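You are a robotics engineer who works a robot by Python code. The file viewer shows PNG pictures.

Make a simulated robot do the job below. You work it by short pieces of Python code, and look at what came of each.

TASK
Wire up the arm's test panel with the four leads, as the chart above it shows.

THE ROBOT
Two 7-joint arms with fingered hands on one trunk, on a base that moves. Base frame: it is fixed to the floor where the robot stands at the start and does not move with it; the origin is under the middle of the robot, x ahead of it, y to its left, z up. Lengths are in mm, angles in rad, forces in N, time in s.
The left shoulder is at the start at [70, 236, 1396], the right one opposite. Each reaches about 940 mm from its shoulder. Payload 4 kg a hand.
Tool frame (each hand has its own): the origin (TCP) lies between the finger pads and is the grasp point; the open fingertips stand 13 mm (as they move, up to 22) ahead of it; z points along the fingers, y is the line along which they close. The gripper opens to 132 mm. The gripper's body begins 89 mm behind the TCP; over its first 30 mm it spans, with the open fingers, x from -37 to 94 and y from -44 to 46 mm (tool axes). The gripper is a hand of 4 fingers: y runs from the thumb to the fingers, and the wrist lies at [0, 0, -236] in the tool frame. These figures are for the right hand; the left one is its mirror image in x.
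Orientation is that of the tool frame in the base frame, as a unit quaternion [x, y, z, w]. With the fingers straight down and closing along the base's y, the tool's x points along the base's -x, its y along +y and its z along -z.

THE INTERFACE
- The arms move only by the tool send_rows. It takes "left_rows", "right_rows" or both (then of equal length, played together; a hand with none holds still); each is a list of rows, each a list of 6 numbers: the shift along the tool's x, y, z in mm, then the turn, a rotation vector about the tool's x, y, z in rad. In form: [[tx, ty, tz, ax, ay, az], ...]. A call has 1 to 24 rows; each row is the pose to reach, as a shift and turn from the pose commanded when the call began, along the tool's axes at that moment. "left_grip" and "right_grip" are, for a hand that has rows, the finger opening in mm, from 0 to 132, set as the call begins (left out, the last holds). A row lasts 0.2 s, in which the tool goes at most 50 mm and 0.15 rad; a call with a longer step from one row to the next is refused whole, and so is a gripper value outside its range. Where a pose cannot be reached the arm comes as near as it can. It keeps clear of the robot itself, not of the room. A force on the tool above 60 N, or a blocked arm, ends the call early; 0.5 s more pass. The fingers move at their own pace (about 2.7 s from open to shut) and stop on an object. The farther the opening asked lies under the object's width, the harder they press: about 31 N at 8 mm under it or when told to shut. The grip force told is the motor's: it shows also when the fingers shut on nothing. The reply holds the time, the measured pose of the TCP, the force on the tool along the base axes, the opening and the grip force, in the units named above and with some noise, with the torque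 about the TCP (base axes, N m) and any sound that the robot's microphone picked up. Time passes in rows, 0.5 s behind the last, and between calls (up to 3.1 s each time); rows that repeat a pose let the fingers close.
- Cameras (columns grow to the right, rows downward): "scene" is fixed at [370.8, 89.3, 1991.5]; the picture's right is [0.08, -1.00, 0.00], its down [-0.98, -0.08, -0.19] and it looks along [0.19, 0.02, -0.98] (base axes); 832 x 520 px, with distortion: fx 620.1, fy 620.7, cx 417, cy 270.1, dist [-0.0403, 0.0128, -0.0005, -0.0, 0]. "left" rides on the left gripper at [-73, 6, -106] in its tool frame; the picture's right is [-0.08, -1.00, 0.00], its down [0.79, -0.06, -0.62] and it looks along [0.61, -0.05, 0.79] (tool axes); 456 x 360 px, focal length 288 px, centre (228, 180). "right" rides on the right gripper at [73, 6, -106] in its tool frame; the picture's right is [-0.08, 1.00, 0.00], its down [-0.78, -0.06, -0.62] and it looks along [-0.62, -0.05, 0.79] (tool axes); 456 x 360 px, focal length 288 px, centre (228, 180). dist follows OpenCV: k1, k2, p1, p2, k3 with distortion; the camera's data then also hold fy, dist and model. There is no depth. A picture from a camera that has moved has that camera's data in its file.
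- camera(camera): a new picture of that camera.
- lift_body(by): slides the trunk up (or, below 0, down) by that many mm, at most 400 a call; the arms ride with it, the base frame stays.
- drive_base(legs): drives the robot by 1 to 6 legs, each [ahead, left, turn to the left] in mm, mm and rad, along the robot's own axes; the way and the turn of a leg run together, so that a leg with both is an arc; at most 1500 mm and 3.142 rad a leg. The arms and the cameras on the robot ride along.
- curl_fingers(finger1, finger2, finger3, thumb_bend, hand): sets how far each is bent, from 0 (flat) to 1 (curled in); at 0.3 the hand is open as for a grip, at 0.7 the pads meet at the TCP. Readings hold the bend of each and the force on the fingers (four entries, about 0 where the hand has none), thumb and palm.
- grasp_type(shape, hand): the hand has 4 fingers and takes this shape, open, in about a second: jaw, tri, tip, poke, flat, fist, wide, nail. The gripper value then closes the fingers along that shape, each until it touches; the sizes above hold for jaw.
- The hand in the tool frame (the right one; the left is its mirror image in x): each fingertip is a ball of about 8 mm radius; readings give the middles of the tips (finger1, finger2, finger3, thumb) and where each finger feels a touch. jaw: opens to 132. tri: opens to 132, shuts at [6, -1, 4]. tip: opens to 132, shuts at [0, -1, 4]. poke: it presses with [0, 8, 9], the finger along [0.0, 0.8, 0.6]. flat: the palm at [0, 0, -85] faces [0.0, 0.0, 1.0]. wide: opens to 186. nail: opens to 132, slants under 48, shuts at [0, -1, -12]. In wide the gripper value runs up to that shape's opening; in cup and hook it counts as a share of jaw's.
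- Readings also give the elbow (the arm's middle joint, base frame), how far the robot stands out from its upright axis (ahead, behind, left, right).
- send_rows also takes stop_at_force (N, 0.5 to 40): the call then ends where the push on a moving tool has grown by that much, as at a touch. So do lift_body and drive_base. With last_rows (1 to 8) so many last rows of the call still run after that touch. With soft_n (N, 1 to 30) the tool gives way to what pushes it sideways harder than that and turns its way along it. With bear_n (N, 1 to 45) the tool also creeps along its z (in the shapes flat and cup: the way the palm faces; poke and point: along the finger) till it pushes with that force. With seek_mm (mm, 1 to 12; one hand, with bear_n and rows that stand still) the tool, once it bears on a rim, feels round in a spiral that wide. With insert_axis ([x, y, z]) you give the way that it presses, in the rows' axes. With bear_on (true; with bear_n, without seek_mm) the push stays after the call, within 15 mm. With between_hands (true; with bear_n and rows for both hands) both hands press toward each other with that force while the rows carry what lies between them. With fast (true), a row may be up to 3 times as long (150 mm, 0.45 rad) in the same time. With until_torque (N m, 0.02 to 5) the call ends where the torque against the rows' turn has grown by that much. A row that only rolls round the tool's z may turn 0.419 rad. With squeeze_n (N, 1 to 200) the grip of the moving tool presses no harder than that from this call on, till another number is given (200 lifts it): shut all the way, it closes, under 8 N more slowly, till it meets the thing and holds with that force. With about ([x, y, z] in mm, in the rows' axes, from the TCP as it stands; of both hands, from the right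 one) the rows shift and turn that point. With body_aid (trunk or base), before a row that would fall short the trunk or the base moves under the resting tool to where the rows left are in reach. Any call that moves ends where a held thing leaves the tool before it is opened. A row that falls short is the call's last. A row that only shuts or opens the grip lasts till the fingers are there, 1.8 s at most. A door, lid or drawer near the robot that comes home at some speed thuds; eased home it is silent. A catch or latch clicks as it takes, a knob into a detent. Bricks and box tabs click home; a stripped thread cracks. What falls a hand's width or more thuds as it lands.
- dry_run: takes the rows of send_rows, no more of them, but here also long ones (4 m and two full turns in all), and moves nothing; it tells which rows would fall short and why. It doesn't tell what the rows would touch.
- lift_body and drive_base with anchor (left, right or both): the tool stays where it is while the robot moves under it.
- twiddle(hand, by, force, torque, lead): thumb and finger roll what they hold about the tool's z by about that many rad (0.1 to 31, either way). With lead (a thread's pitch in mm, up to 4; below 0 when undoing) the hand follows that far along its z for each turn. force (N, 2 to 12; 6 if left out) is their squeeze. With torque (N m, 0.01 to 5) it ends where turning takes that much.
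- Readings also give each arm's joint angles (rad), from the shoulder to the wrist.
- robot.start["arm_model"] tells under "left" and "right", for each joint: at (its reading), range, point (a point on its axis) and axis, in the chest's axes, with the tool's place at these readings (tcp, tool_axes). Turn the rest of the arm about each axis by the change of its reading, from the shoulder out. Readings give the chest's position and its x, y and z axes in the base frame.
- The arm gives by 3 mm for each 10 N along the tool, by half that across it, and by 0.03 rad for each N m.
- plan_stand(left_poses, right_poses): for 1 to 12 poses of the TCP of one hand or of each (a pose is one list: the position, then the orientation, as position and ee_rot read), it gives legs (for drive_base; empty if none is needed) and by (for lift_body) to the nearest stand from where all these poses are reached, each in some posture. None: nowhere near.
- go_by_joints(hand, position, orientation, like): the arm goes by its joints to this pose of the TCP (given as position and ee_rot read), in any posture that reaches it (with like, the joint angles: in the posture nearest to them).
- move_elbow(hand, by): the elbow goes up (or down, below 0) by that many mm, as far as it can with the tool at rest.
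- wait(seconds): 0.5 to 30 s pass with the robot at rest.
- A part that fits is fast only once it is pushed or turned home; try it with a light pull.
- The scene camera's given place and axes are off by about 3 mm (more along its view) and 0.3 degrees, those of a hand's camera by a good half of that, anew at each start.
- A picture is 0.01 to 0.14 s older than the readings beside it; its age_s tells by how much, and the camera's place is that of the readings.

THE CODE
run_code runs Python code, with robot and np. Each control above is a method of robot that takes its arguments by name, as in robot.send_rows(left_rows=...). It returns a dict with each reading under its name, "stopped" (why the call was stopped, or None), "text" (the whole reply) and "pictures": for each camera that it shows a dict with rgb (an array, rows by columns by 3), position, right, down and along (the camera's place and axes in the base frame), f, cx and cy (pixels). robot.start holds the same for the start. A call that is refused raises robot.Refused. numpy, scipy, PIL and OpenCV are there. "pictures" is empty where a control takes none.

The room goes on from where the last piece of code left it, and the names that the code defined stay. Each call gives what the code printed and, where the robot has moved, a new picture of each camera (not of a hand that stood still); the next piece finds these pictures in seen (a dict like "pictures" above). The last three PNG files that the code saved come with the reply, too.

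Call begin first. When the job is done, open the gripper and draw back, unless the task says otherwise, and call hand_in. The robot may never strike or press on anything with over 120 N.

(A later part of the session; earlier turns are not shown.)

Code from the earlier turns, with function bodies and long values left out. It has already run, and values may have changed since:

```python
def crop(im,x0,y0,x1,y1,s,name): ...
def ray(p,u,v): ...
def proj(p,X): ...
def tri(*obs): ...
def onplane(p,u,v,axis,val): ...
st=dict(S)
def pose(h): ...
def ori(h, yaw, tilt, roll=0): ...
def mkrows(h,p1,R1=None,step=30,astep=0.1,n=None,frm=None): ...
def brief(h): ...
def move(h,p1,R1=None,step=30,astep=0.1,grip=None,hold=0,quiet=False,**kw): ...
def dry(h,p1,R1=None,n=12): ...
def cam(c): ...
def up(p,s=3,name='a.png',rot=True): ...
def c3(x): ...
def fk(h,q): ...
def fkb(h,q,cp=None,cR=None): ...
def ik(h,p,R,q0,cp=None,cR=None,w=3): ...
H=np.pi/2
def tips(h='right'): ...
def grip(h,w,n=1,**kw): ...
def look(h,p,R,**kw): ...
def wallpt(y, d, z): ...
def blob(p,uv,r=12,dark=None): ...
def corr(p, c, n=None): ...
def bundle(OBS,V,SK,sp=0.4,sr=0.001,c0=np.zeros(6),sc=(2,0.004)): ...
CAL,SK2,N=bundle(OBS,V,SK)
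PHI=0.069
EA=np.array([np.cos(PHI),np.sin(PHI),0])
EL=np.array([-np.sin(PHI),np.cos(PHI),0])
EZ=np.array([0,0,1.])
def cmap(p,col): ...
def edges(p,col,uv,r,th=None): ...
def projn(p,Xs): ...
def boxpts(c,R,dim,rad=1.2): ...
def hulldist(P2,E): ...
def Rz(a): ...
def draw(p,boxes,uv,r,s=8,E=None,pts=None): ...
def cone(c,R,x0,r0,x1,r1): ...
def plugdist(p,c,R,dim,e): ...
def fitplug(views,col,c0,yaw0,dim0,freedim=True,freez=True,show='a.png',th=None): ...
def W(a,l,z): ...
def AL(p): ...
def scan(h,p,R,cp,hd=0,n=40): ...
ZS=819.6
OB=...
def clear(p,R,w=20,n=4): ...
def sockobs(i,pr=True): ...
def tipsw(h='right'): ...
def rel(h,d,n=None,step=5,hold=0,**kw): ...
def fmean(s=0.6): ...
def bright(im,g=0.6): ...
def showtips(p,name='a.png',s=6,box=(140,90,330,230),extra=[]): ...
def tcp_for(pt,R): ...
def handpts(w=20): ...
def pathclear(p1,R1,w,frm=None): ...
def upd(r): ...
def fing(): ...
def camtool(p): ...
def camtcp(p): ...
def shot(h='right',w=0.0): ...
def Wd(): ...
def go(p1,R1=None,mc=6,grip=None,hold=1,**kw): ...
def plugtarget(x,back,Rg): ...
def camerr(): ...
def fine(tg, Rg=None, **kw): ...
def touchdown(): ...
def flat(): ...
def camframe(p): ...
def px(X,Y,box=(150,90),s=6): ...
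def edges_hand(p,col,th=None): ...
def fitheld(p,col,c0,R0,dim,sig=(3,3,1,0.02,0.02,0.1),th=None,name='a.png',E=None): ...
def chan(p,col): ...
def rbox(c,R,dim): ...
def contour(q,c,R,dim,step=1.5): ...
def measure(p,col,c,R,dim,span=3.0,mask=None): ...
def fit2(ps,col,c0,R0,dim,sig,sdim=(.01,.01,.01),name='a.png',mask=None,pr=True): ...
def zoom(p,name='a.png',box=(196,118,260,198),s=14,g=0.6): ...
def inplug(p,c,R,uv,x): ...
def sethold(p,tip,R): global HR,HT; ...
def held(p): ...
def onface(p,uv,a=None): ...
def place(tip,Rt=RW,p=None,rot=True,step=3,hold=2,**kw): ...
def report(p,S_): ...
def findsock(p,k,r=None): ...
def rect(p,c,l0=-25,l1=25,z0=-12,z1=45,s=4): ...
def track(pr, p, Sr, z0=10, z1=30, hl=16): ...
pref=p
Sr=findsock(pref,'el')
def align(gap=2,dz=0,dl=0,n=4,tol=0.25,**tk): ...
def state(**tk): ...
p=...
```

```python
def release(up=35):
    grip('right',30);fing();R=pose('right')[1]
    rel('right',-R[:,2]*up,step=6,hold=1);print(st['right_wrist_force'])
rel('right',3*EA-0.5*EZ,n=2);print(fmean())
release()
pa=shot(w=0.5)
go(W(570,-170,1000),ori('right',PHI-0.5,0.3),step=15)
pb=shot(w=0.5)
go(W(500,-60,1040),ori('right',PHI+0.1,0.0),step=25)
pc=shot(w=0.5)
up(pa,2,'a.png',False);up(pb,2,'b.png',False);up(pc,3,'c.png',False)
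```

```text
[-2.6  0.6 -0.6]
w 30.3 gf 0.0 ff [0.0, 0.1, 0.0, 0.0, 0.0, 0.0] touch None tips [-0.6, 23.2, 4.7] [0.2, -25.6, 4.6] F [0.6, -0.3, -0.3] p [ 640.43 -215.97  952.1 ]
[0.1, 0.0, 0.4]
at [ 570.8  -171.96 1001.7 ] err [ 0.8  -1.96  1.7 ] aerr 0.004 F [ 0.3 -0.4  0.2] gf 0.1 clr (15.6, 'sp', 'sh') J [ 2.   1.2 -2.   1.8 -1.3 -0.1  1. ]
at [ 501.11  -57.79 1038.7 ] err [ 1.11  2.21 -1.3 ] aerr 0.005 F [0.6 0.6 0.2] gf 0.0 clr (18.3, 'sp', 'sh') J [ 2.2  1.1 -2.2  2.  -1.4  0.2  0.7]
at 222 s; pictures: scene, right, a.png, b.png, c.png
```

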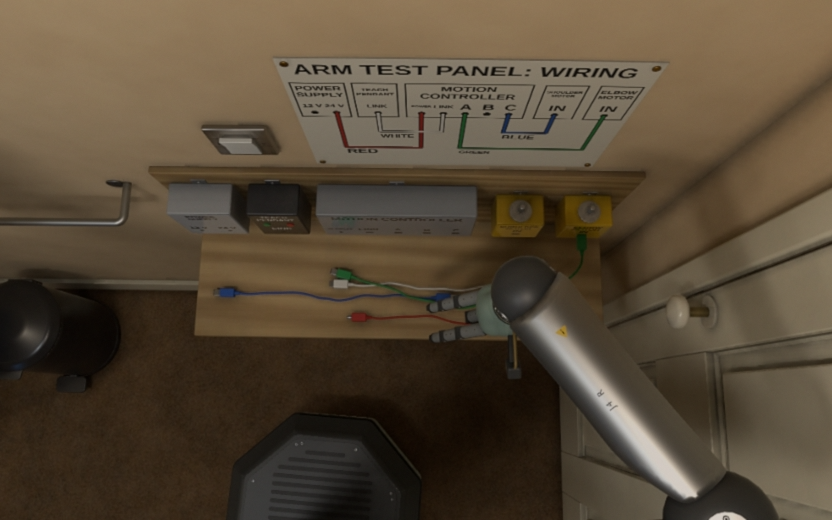

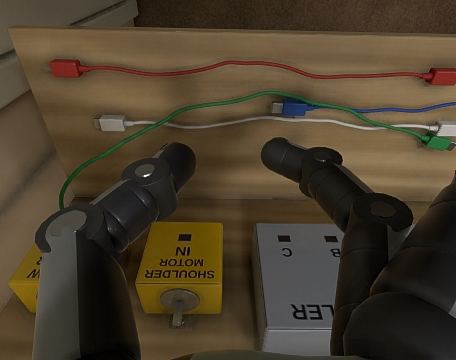

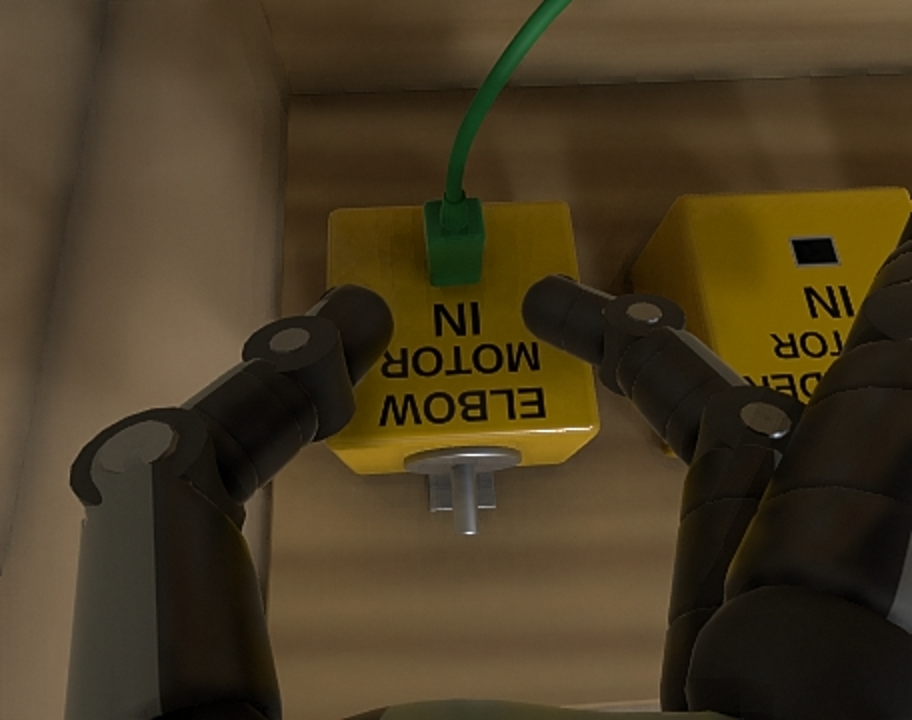

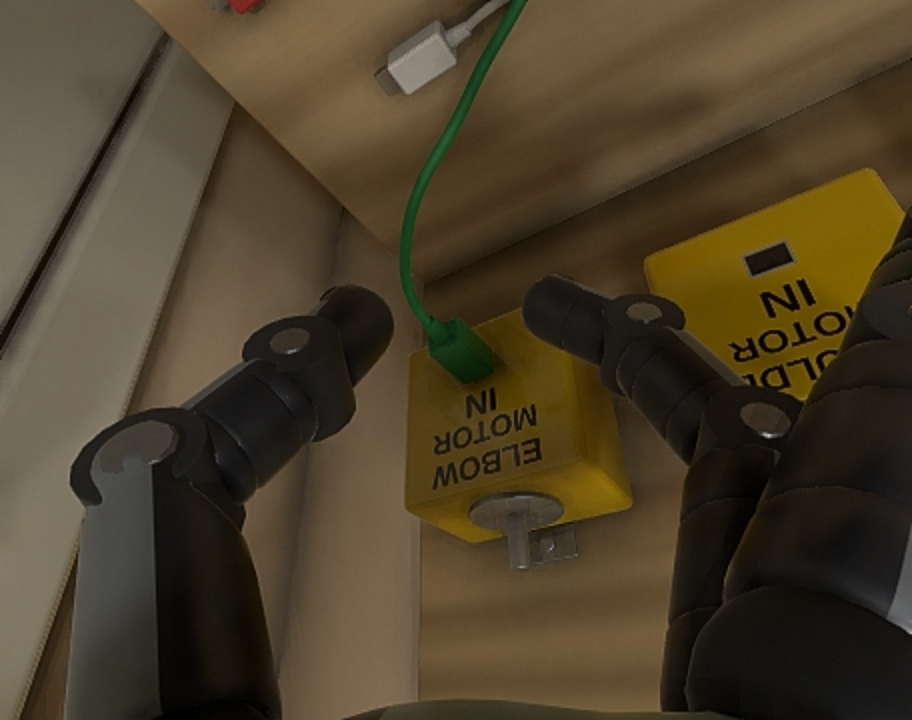

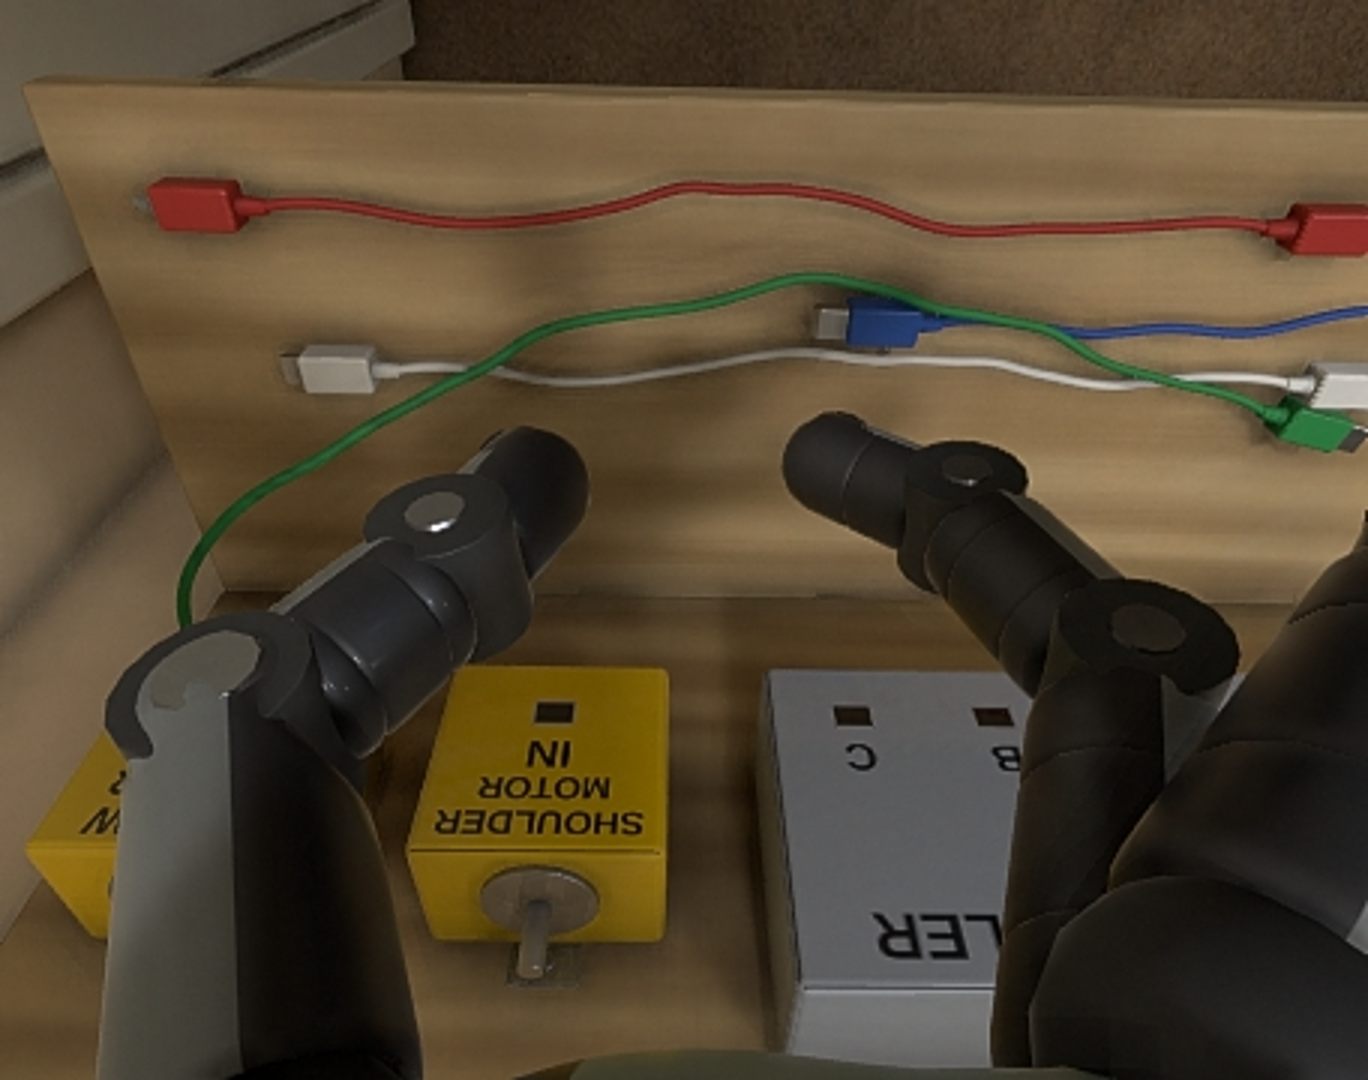

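```python
OB['p_el']=([622,-226,938],[661,-207,953])
go(W(540,40,915),ori('right',PHI+0.1,0.1),grip=60)
pa=shot(w=0.5)
go(W(570,215,900),ori('right',PHI+0.2,0.05))
pb=shot(w=0.5)
go(W(570,200,890),ori('right',PHI+1.1,0.3))
pc=shot(w=0.5)
up(pa,2,'a.png',False);up(pb,3,'b.png',False);up(pc,3,'c.png',False)
```

```text
at [539.49  37.79 916.  ] err [-0.51 -2.21  1.  ] aerr 0.003 F [ 0.  -0.4  0.2] gf 0.0 clr (86.0, 'body', 'ctrl') J [ 1.8  0.8 -2.1  2.  -1.1 -0.1  0.9]
at [570.52 214.07 900.2 ] err [ 0.52 -0.93  0.2 ] aerr 0.005 F [0.5 0.4 0.1] gf 0.1 clr (47.8, 'body', 'ctrl') J [ 1.7  0.3 -2.   1.7 -1.1  0.   1.1]
at [568.06 200.21 889.3 ] err [-1.94  0.21 -0.7 ] aerr 0.008 F [-0.4  0.3 -0.2] gf 0.0 clr (30.6, 'thk', 'ctrl') J [ 1.7  0.6 -2.1  1.9 -0.8 -0.   0.1]
at 230 s; pictures: scene, right, a.png, b.png, c.png
```

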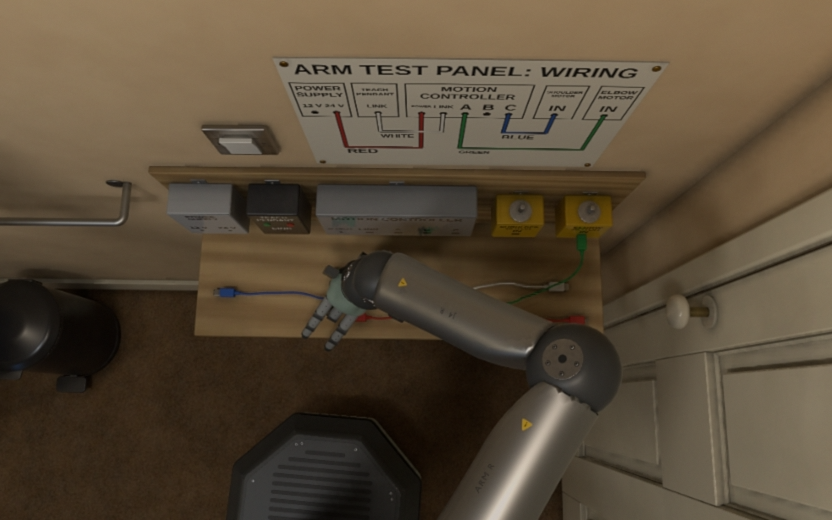

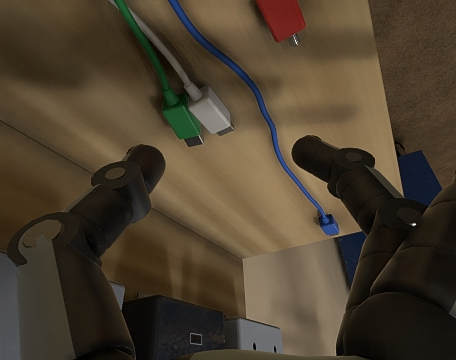

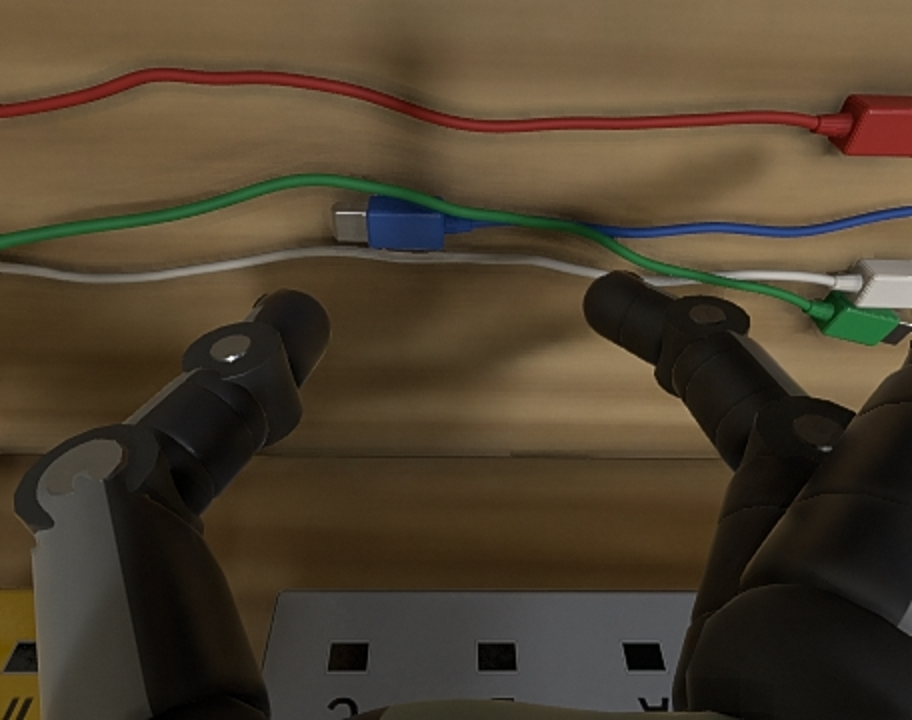

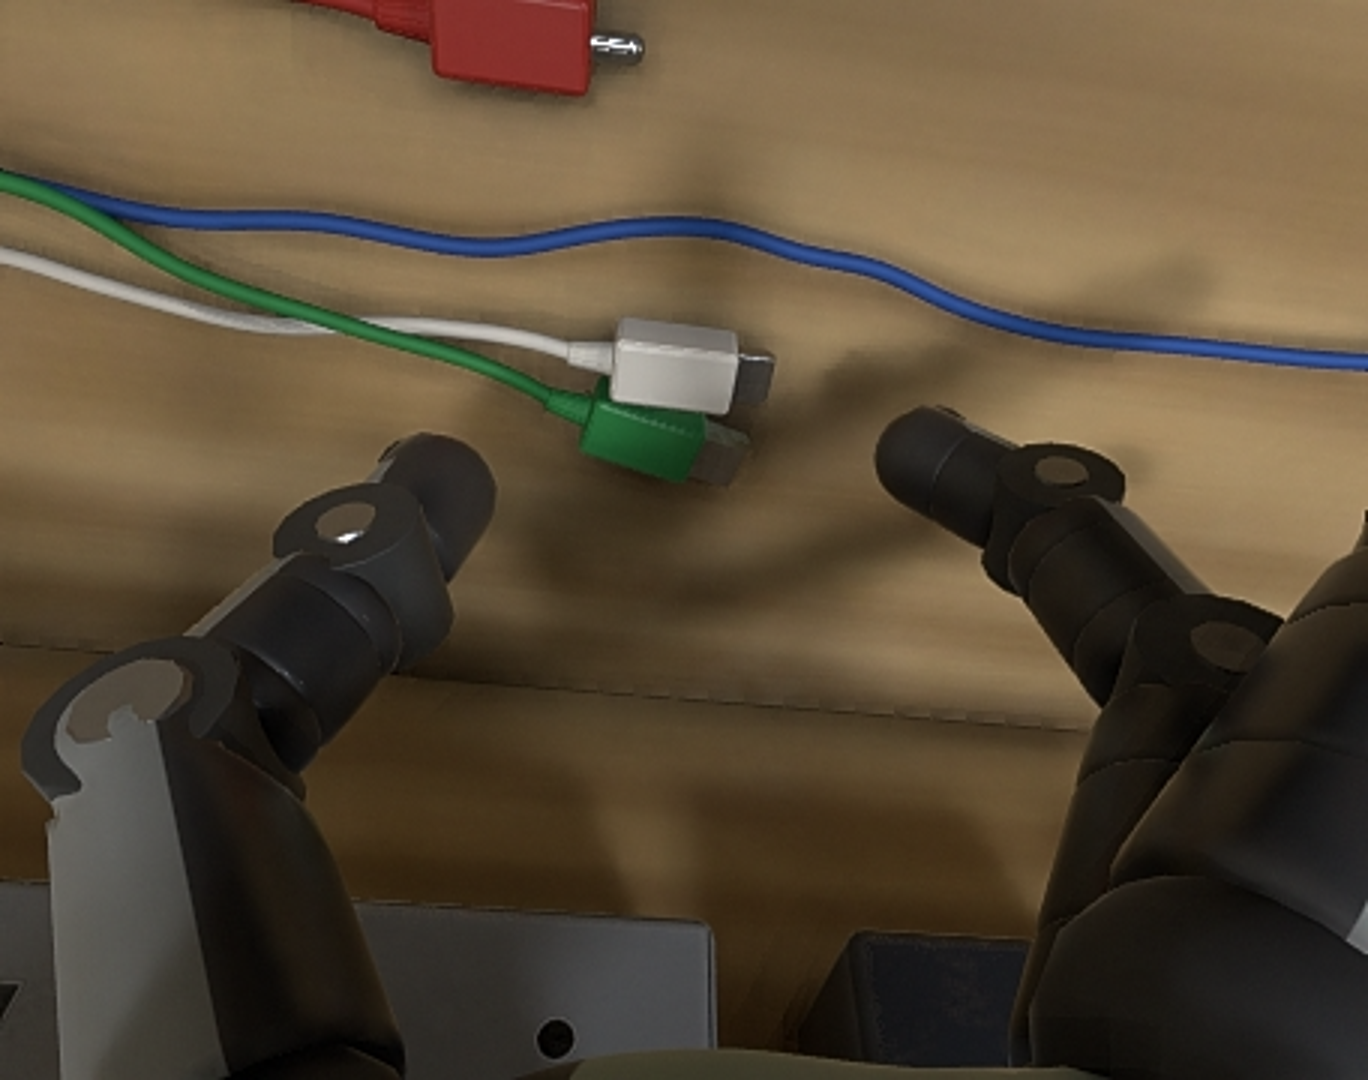

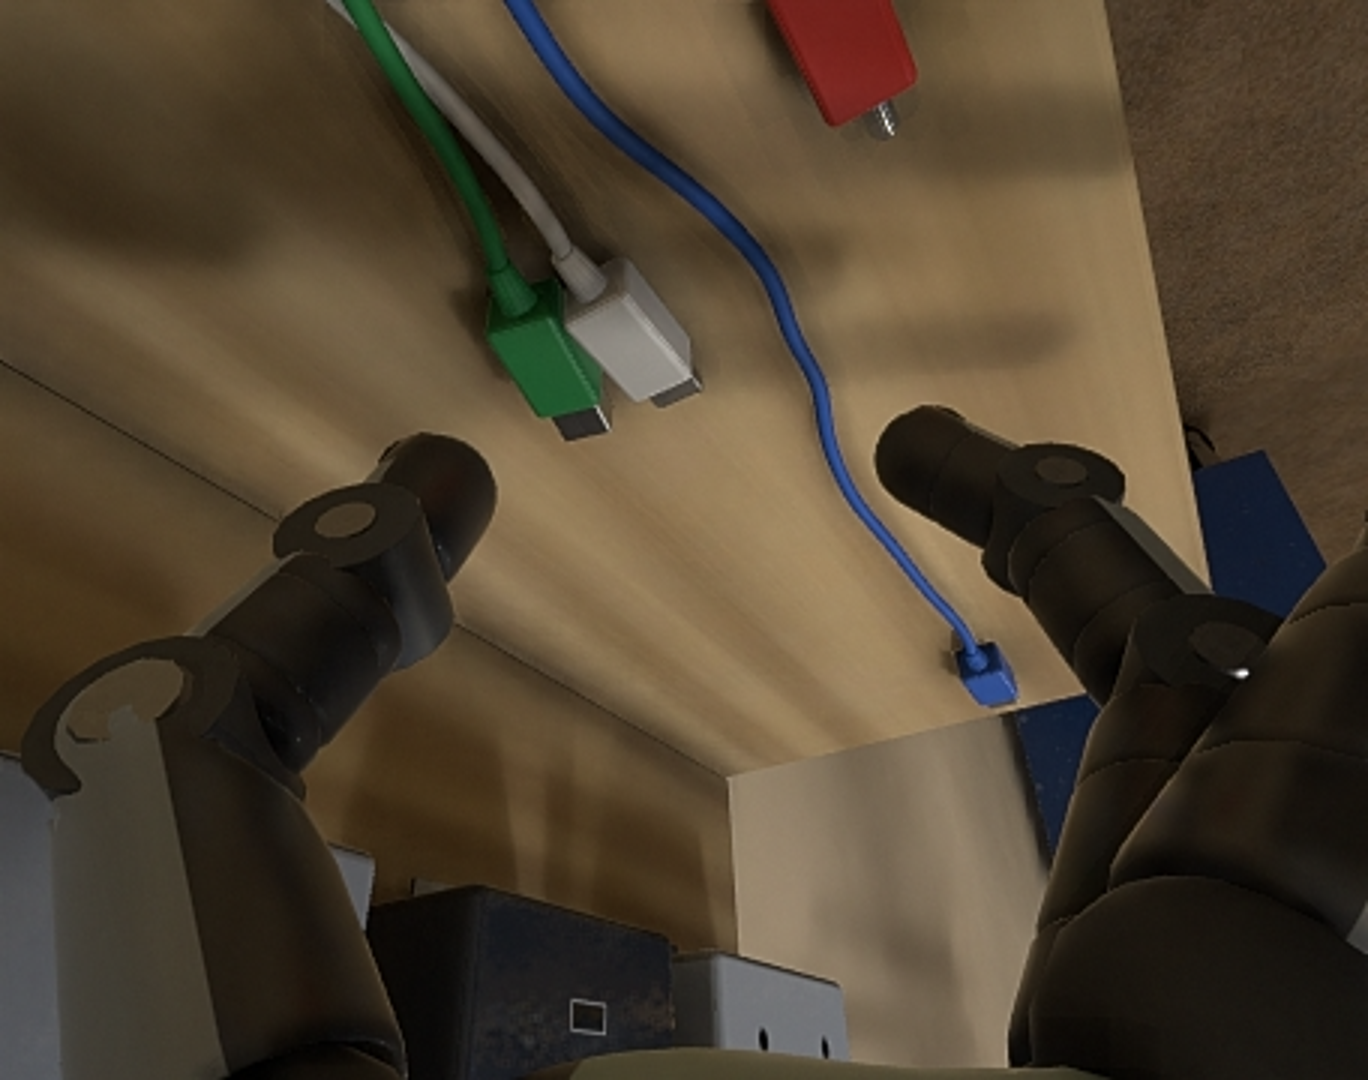

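```python
def gp(p,u,v,z=ZS+7):return onplane(corr(p,CAL),u,v,2,z)
D0=np.array([28,15.8,14.])
SH=(3,3,.5,1e-4,1e-4,.15)
w0=gp(pc,c3(630),c3(335));g0=gp(pc,c3(545),c3(350));r0=gp(pb,c3(513),c3(35));print(AL(w0),AL(g0),AL(r0))
WLc,WLR,WLd=fit2([pb,pc],'white',w0,Rz(PHI+H),D0,(3,3,1,1e-4,1e-4,.15),(2,2,2),name='a.png');print(AL(WLc))
GLc,GLR,_=fit2([pb,pc],'green',g0,Rz(PHI+1.3),D0,SH,name='b.png');print(AL(GLc))
yawof=lambda R:np.arctan2(R[1,0],R[0,0])-PHI
print(yawof(WLR),yawof(GLR))
```

```text
[590.83 218.15 826.6 ] [609.11 211.46 826.6 ] [527.8  179.37 826.6 ]
d [-2.1   0.56  1.91] rot mrad [ -0.    -0.   -13.72] dim [27.79 15.54 13.42] n [65, 67] res [0.23, 0.92]
[590.28 216.05 828.51]
d [-0.92  0.57  1.22] rot mrad [-0.   -0.    2.25] dim [28.  15.8 14. ] n [42, 60] res [0.63, 0.29]
[608.31 210.72 827.82]
1.557078045940537 1.3022540854953102
at 230 s; pictures: a.png, b.png
```

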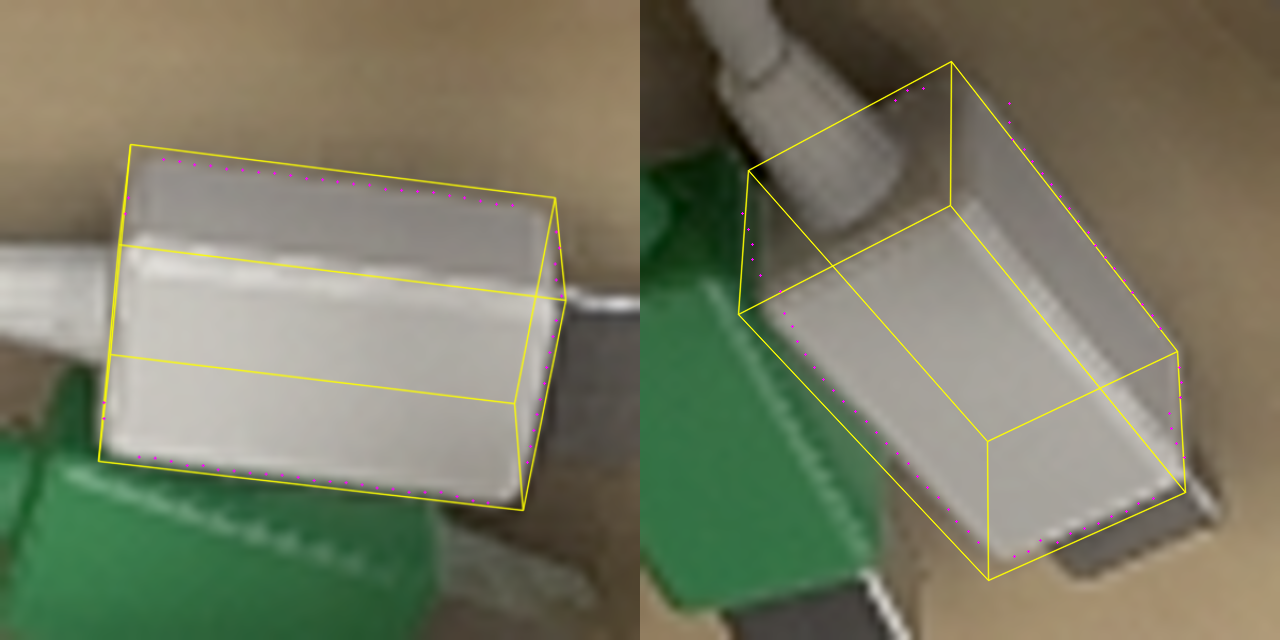

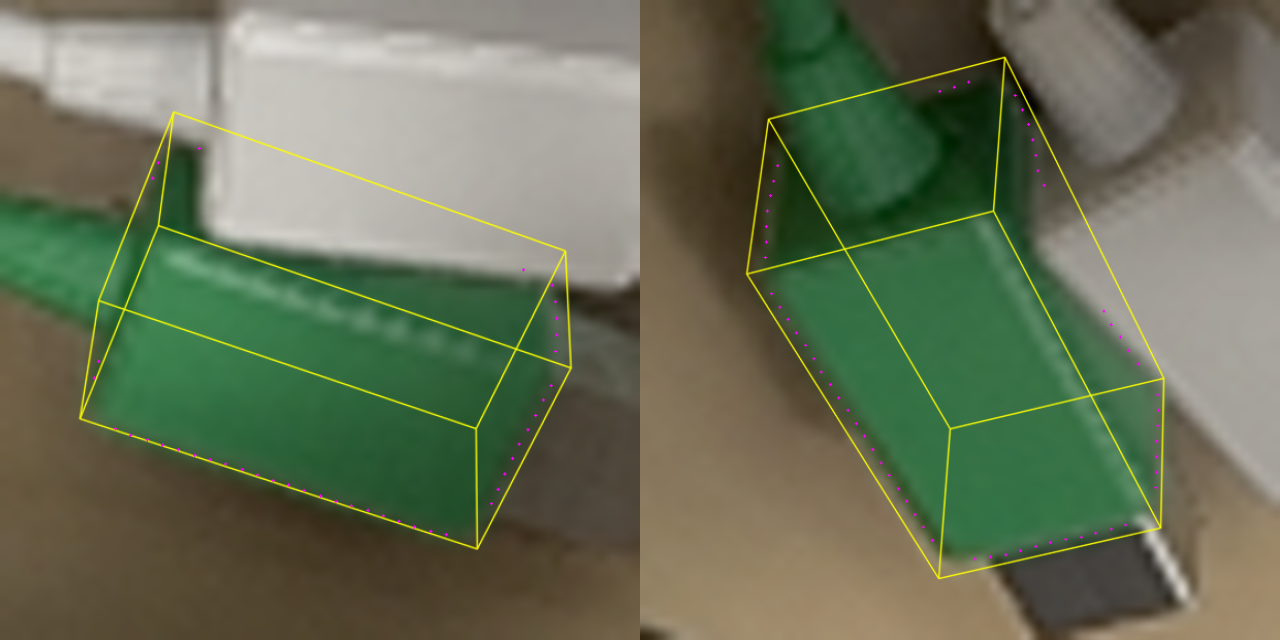

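```python
Rd=ori('right',PHI,0.05,-0.1)
go(W(580,160,880),Rd,grip=100);grip('right',100);tips()
f2=np.array(st['right_fingertips'][1])
tg=W(589,220,835+8)-Rd@f2
go(tg+[0,0,12],Rd,step=8,hold=2);fine(tg+[0,0,5])
p=shot(w=.4);t,R=p['tcp'];print(AL(t+R@f2))
rel('right',[0,0,-10],step=0.5,stop_at_force=2.5);print(fmean());fing()
t,R=shot()['tcp'];print(AL(t+R@f2))
```

```text
at [579.52 160.13 880.6 ] err [-0.48  0.13  0.6 ] aerr 0.003 F [ 0.4  1.1 -0.1] gf 0.2 clr (18.3, 'thk2', 'ctrl') J [ 1.7  0.4 -2.   1.6 -1.2 -0.   1.2]
tip 98.6 [0.01, 0.4, 0.0, 0.4] [[23.8, 103.3, -12.7], [0.2, 57.1, 5.1], [-23.5, 101.7, -11.6], [-0.4, -60.5, 4.3]]
at [588.63 162.9  866.  ] err [-0.31 -0.79  0.22] aerr 0.004 F [-0.6 -0.3 -0.9] gf 0.1 clr (32.1, 'wr1', 'ctrl') J [ 1.6  0.3 -2.1  1.6 -1.2 -0.   1.2]
Traceback (most recent call last):
  File "code56", line 7, in <module>
    p=shot(w=.4);t,R=p['tcp'];print(AL(t+R@f2))
  File "code39", line 7, in shot
    if w:upd(robot.wait(seconds=w))
             ~~~~~~~~~~^^^^^^^^^^^
Refused: 0.4 is not a number from 0.5 to 30
at 235 s; pictures: scene, right
```

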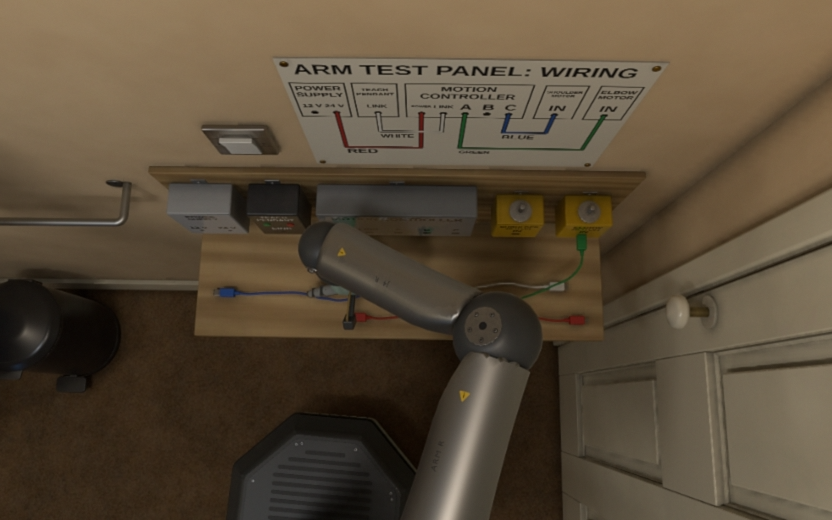

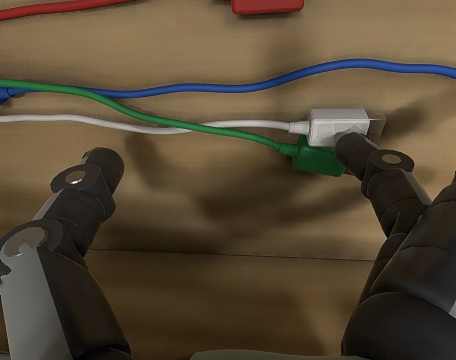

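```python
p=shot(w=.5);t,R=p['tcp'];print(AL(t+R@f2))
rel('right',-2*EL,n=1)
rel('right',[0,0,-10],step=0.5,stop_at_force=2.5);print(fmean());fing()
t,R=shot()['tcp'];print(AL(t+R@f2))
rel('right',30*EL,step=3,bear_n=3);fing()
pa=shot();up(pa,2,'a.png',False)
```

```text
[589.45 219.47 847.57]
  >> stopped in row 15 (right hand): the force on the tool changed by as much as was asked; the commanded pose now lies on the row's line, as far along as the tool got
[ 0.2  0.2 -0.4]
w 100.8 gf 0.0 ff [0.0, 0.2, 0.0, 0.0, 0.1, 0.1] touch [None, [4.9, 62.6, 14.1], None, None] tips [-0.4, 58.4, 5.1] [-0.4, -60.5, 4.3] F [0.2, 0.2, -0.4] p [589.54 161.54 854.1 ]
[589.33 217.75 843.64]
w 101.1 gf 0.1 ff [0.1, 0.1, 0.0, 0.1, 0.1, 0.0] touch None tips [-0.4, 58.4, 5.1] [-0.4, -60.5, 4.3] F [-0.5, 0.3, -0.3] p [589.54 190.61 846.2 ]
at 243 s; pictures: scene, right, a.png
```

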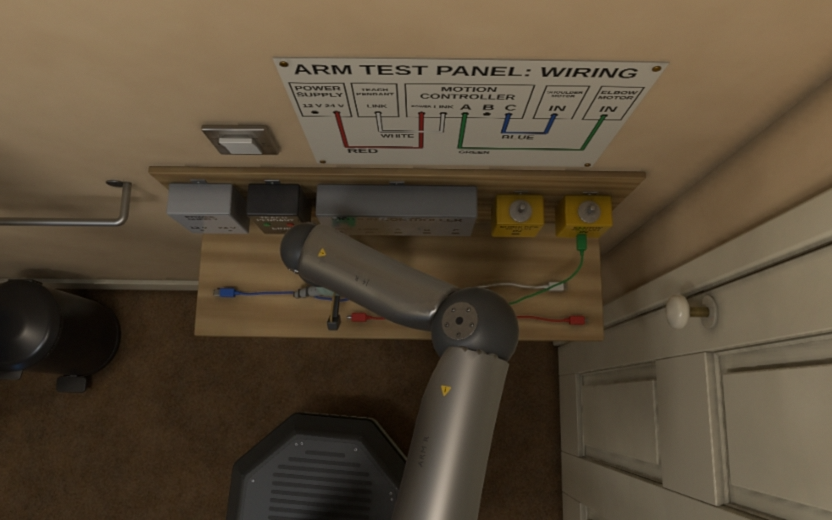

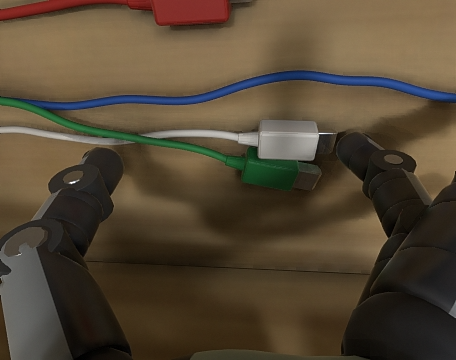

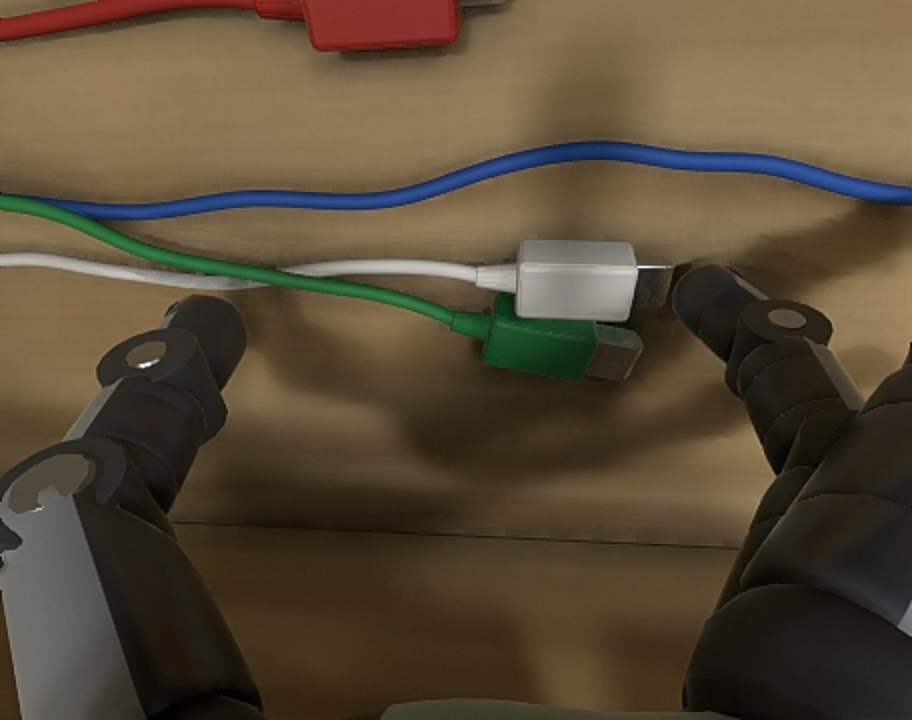

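```python
rel('right',[0,0,25],step=8)
Rd=ori('right',PHI,0.2,-0.3)
go(W(600,135,890),Rd,grip=30);grip('right',30);tips()
p=shot(w=.5);WLc,WLR,_=fit2([pa],'white',WLc,WLR,D0,(3,3,.1,1e-4,1e-4,.15),name=None);print(AL(WLc))
f1=np.array(st['right_fingertips'][0])
tg=W(589,AL(WLc)[1]+2,834+8)-Rd@f1
go(tg+[0,0,12],Rd,step=8,hold=2);fine(tg+[0,0,5])
p=shot(w=.5);t,R=p['tcp'];print(AL(t+R@np.array(st['right_fingertips'][0])))
rel('right',[0,0,-10],step=0.5,stop_at_force=2.5);f=fmean();fing()
for i in range(6):
    if f[2]>2.5:break
    rel('right',[0,0,-0.8],n=1);f=fmean()
fing();t,R=shot()['tcp'];print(AL(t+R@np.array(st['right_fingertips'][0])),st['right_fingertips'][0])
rel('right',12*EL,step=2);fmean();fing()
```

```text
at [599.95 135.16 890.3 ] err [-0.05  0.16  0.3 ] aerr 0.006 F [-0.5  0.   0.9] gf 0.0 clr (34.3, 'wr1', 'ctrl') J [ 1.7  0.3 -2.1  1.7 -1.3 -0.2  1.3]
tip 31.2 [0.01, 0.63, 0.04, 0.59] [[22.7, 100.9, -10.7], [0.0, 20.0, 4.3], [-23.2, 98.1, -9.3], [0.0, -25.7, 2.3]]
d [ 1.65  2.95 -0.05] rot mrad [ -0.    -0.   -21.36] dim [28.  15.8 14. ] n [99] res [0.51]
[587.36 217.74 828.45]
at [614.2  120.94 878.1 ] err [ 0.83 -0.64 -0.01] aerr 0.003 F [-0.3  0.8  0.1] gf 0.0 clr (23.8, 'spk2', 'ctrl') J [ 1.7  0.3 -2.1  1.6 -1.3 -0.2  1.2]
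[588.15 221.13 847.02]
  >> stopped in row 20 (right hand): the force on the tool changed by as much as was asked; the commanded pose now lies on the row's line, as far along as the tool got
w 30.8 gf 0.0 ff [1.9, 0.0, 0.0, 0.0, 0.0, 0.0] touch [[23.5, 103.1, -5.3], None, None, None] tips [0.4, 21.9, 5.1] [0.3, -24.7, 2.8] F [0.1, 0.0, 2.7] p [611.59 120.82 862.3 ]
w 30.8 gf 0.0 ff [1.9, 0.0, 0.0, 0.0, 0.0, 0.0] touch [[23.5, 103.1, -5.3], None, None, None] tips [0.4, 21.9, 5.1] [0.3, -24.7, 2.8] F [0.1, 0.0, 2.7] p [611.59 120.82 862.3 ]
[586.98 222.9  840.58] [23.9, 103.6, -12.2]
w 30.8 gf 0.1 ff [1.8, 0.1, 0.0, 0.0, 0.1, 0.0] touch [[23.9, 105.2, -7.8], None, None, None] tips [0.4, 21.9, 5.1] [0.3, -24.7, 2.8] F [0.3, -0.6, 1.0] p [611.36 132.06 862.6 ]
at 257 s; pictures: scene, right
```

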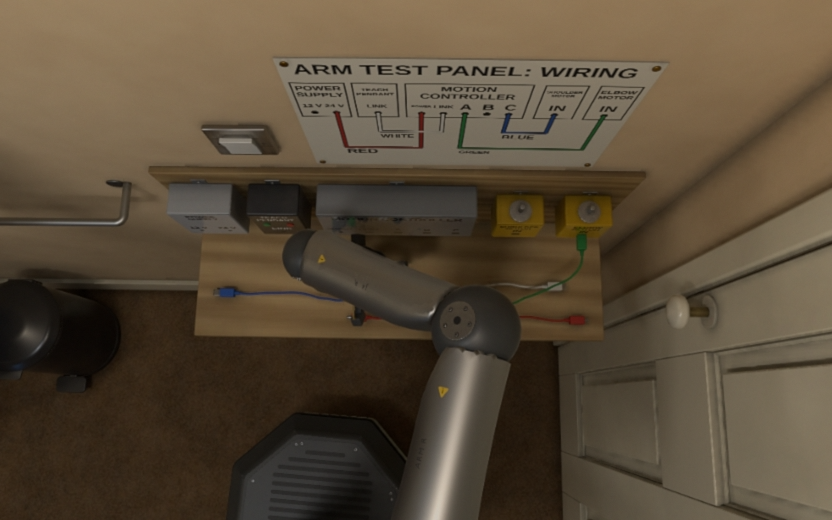

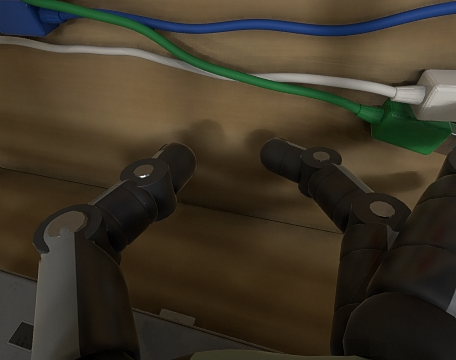

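```python
for i in range(3):
    rel('right',15*EL-0.2*EZ+1.5*EA,step=2);fmean();fing()
rel('right',[0,0,25],step=6)
go(W(585,200,900),ori('right',PHI+0.3,0.1),grip=60)
pa=shot(w=.5);up(pa,3,'a.png',False)
go(W(540,50,900),ori('right',PHI-0.9,0.35))
pb=shot(w=.5);up(pb,3,'b.png',False)
```

```text
w 30.8 gf 0.1 ff [0.0, 0.0, 0.0, 0.0, 0.1, 0.0] touch None tips [0.4, 21.9, 5.1] [0.3, -24.7, 2.8] F [0.7, -0.7, -0.8] p [614.97 148.05 862.3 ]
w 30.8 gf 0.0 ff [0.1, 0.0, 0.1, 0.0, 0.0, 0.1] touch None tips [0.4, 21.9, 5.1] [0.3, -24.7, 2.8] F [0.2, -0.4, -0.7] p [614.84 163.6  860.4 ]
w 30.8 gf 0.1 ff [0.1, 0.0, 0.0, 0.0, 0.1, 0.1] touch None tips [0.4, 21.9, 5.1] [0.3, -24.7, 2.8] F [0.4, 0.3, 0.1] p [617.64 178.04 859.6 ]
at [587.35 200.88 899.8 ] err [ 2.35  0.88 -0.2 ] aerr 0.006 F [-0.2 -0.8 -0.3] gf 0.1 clr (17.0, 'spk2', 'pend') J [ 1.7  0.4 -2.   1.7 -1.1 -0.   0.9]
at [538.9   49.56 899.7 ] err [-1.1  -0.44 -0.3 ] aerr 0.003 F [0.4 0.6 0.3] gf 0.1 clr (19.6, 'sp', 'ctrl') J [ 1.7  0.6 -2.1  2.  -1.3 -0.3  2.2]
at 272 s; pictures: scene, right, a.png, b.png
```

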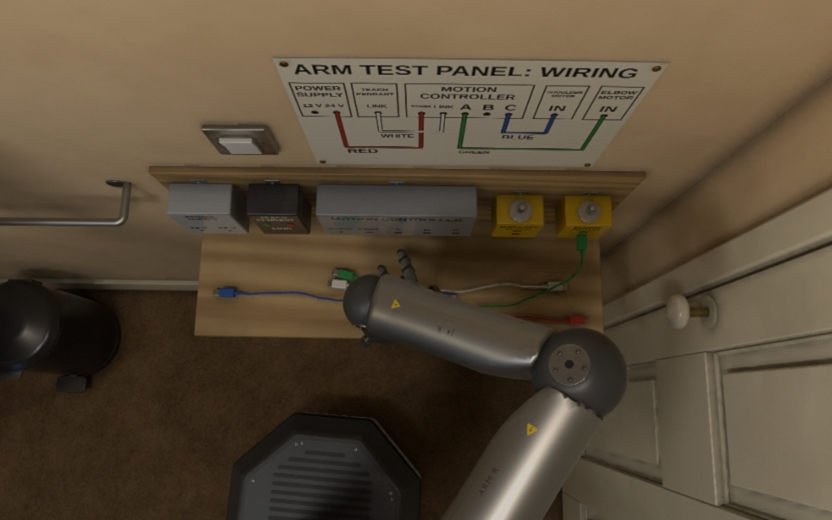

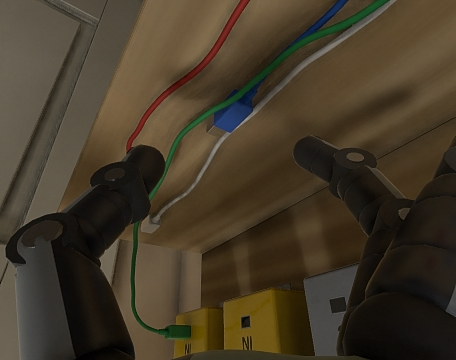

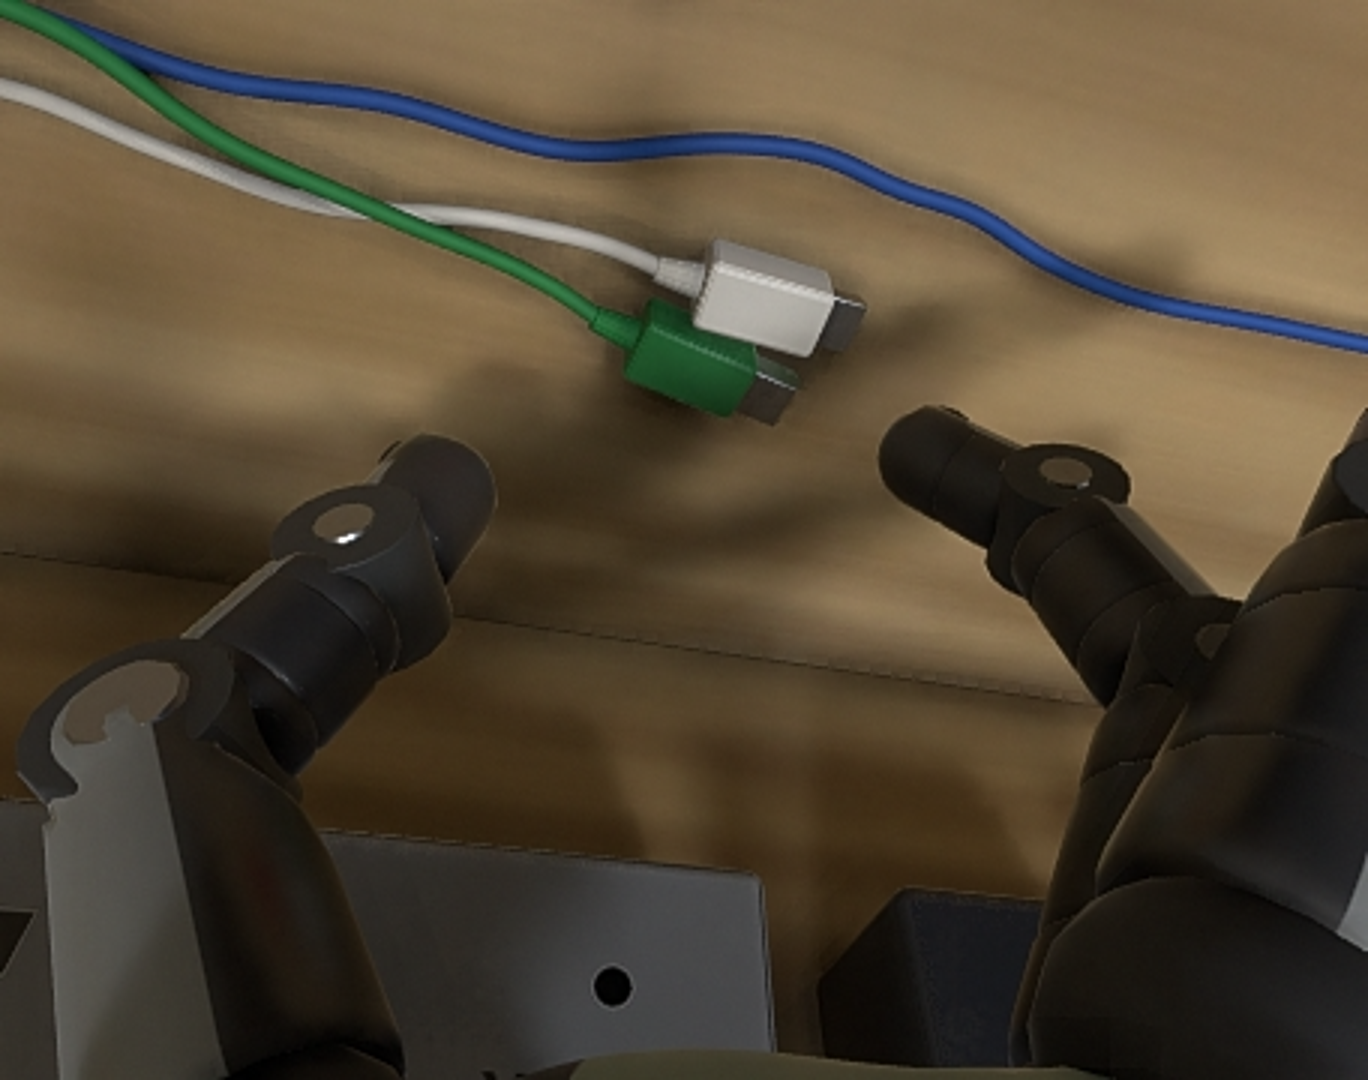

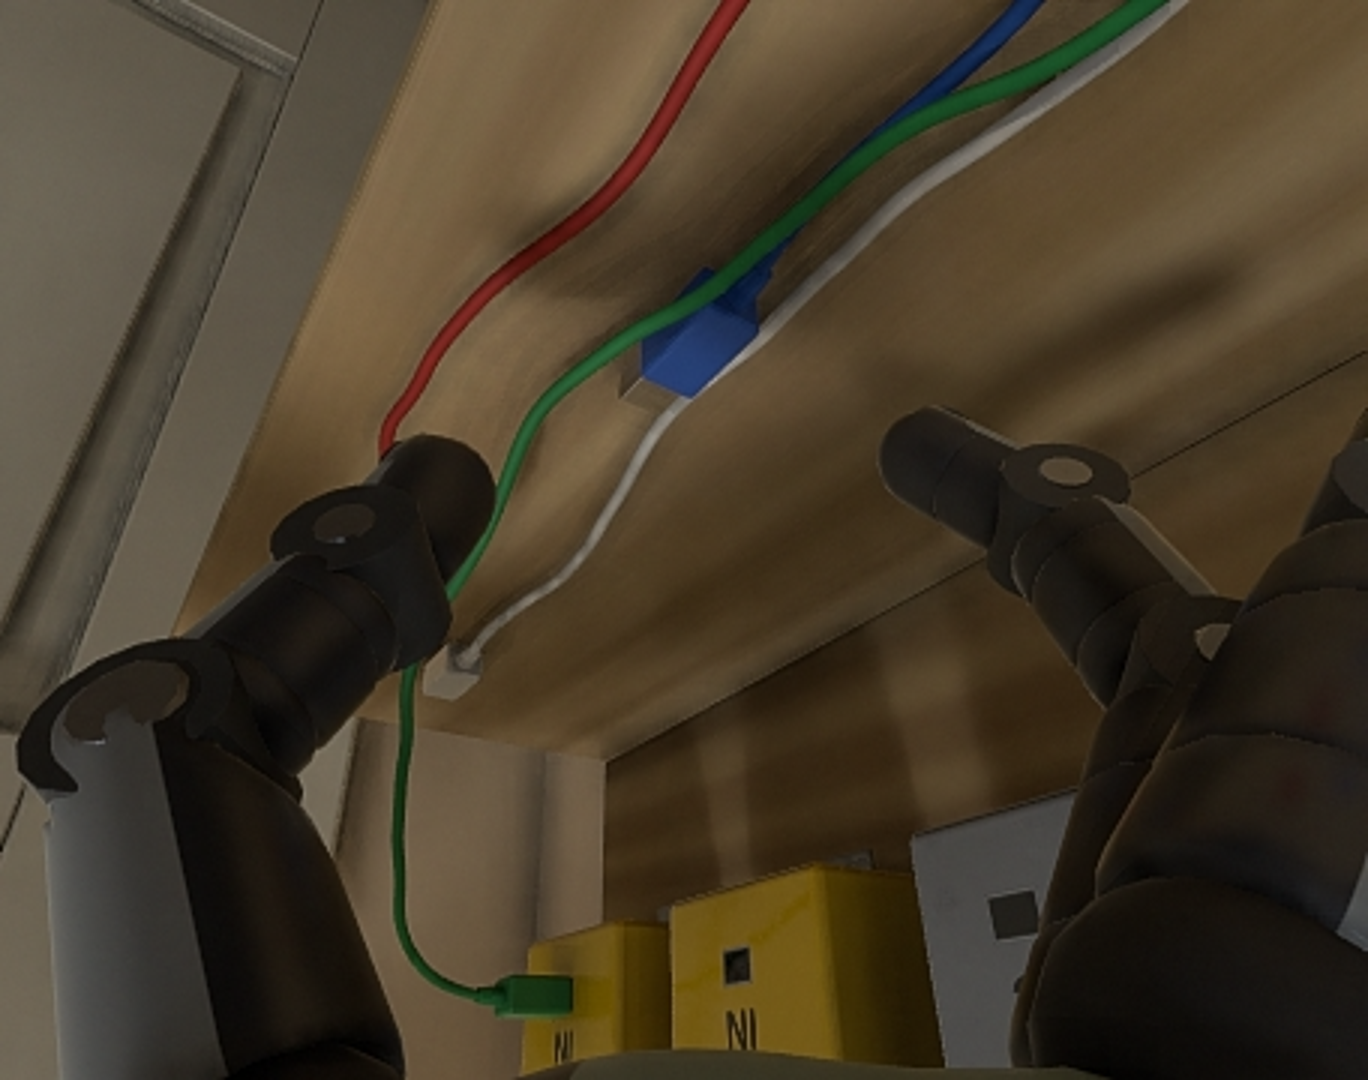

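```python
WLc,WLR,_=fit2([pa],'white',gp(pa,c3(765),c3(295)),WLR,D0,(3,3,.1,1e-4,1e-4,.15),name=None);print(AL(WLc),yawof(WLR))
GLc,GLR,_=fit2([pa],'green',gp(pa,c3(690),c3(355)),GLR,D0,(3,3,.1,1e-4,1e-4,.15),name=None);print(AL(GLc),yawof(GLR))
print('white nose',AL(gp(pa,c3(866),c3(308),ZS+9.3)),AL(gp(pa,c3(846),c3(351),ZS+9.3)),'green nose',AL(gp(pa,c3(797),c3(378),ZS+11)),AL(gp(pa,c3(778),c3(423),ZS+11)))
go(W(560,150,900),ori('right',PHI+0.4,0.4),grip=19)
Rg=ori('right',PHI+1.5,0.4)
go(W(585,240,865),Rg)
pa=shot(w=.5);up(pa,3,'a.png',False);tips()
```

```text
d [-0.81 -1.09 -0.02] rot mrad [ -0.    -0.   -39.67] dim [28.  15.8 14. ] n [72] res [0.42]
[589.19 217.56 826.58] 1.4960462734143234
d [ 0.11 -0.79 -0.02] rot mrad [-0.    0.   44.36] dim [28.  15.8 14. ] n [62] res [0.22]
[607.03 205.75 826.58] 1.3466158171538973
white nose [585.19 240.24 828.9 ] [596.26 239.7  828.9 ] green nose [604.46 230.56 830.6 ] [617.5  230.02 830.6 ]
at [560.44 149.42 899.1 ] err [ 0.44 -0.58 -0.9 ] aerr 0.01 F [-0.2 -0.3  0.2] gf 0.0 clr (21.9, 'sp', 'ctrl') J [ 1.8  0.7 -2.2  2.1 -0.8 -0.4  0.8]
at [585.46 240.31 867.4 ] err [0.46 0.31 2.4 ] aerr 0.011 F [ 0.1 -0.1  1.3] gf 0.1 clr (16.4, 'thk2', 'ctrl') J [ 1.7  0.5 -2.2  1.7 -0.6  0.2 -0.3]
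tip 17.9 [0.01, 0.64, 0.01, 0.65] [[23.1, 102.2, -12.3], [0.0, 16.7, 5.1], [-22.7, 101.4, -11.7], [0.7, -19.2, 3.9]]
at 278 s; pictures: scene, right, a.png
```

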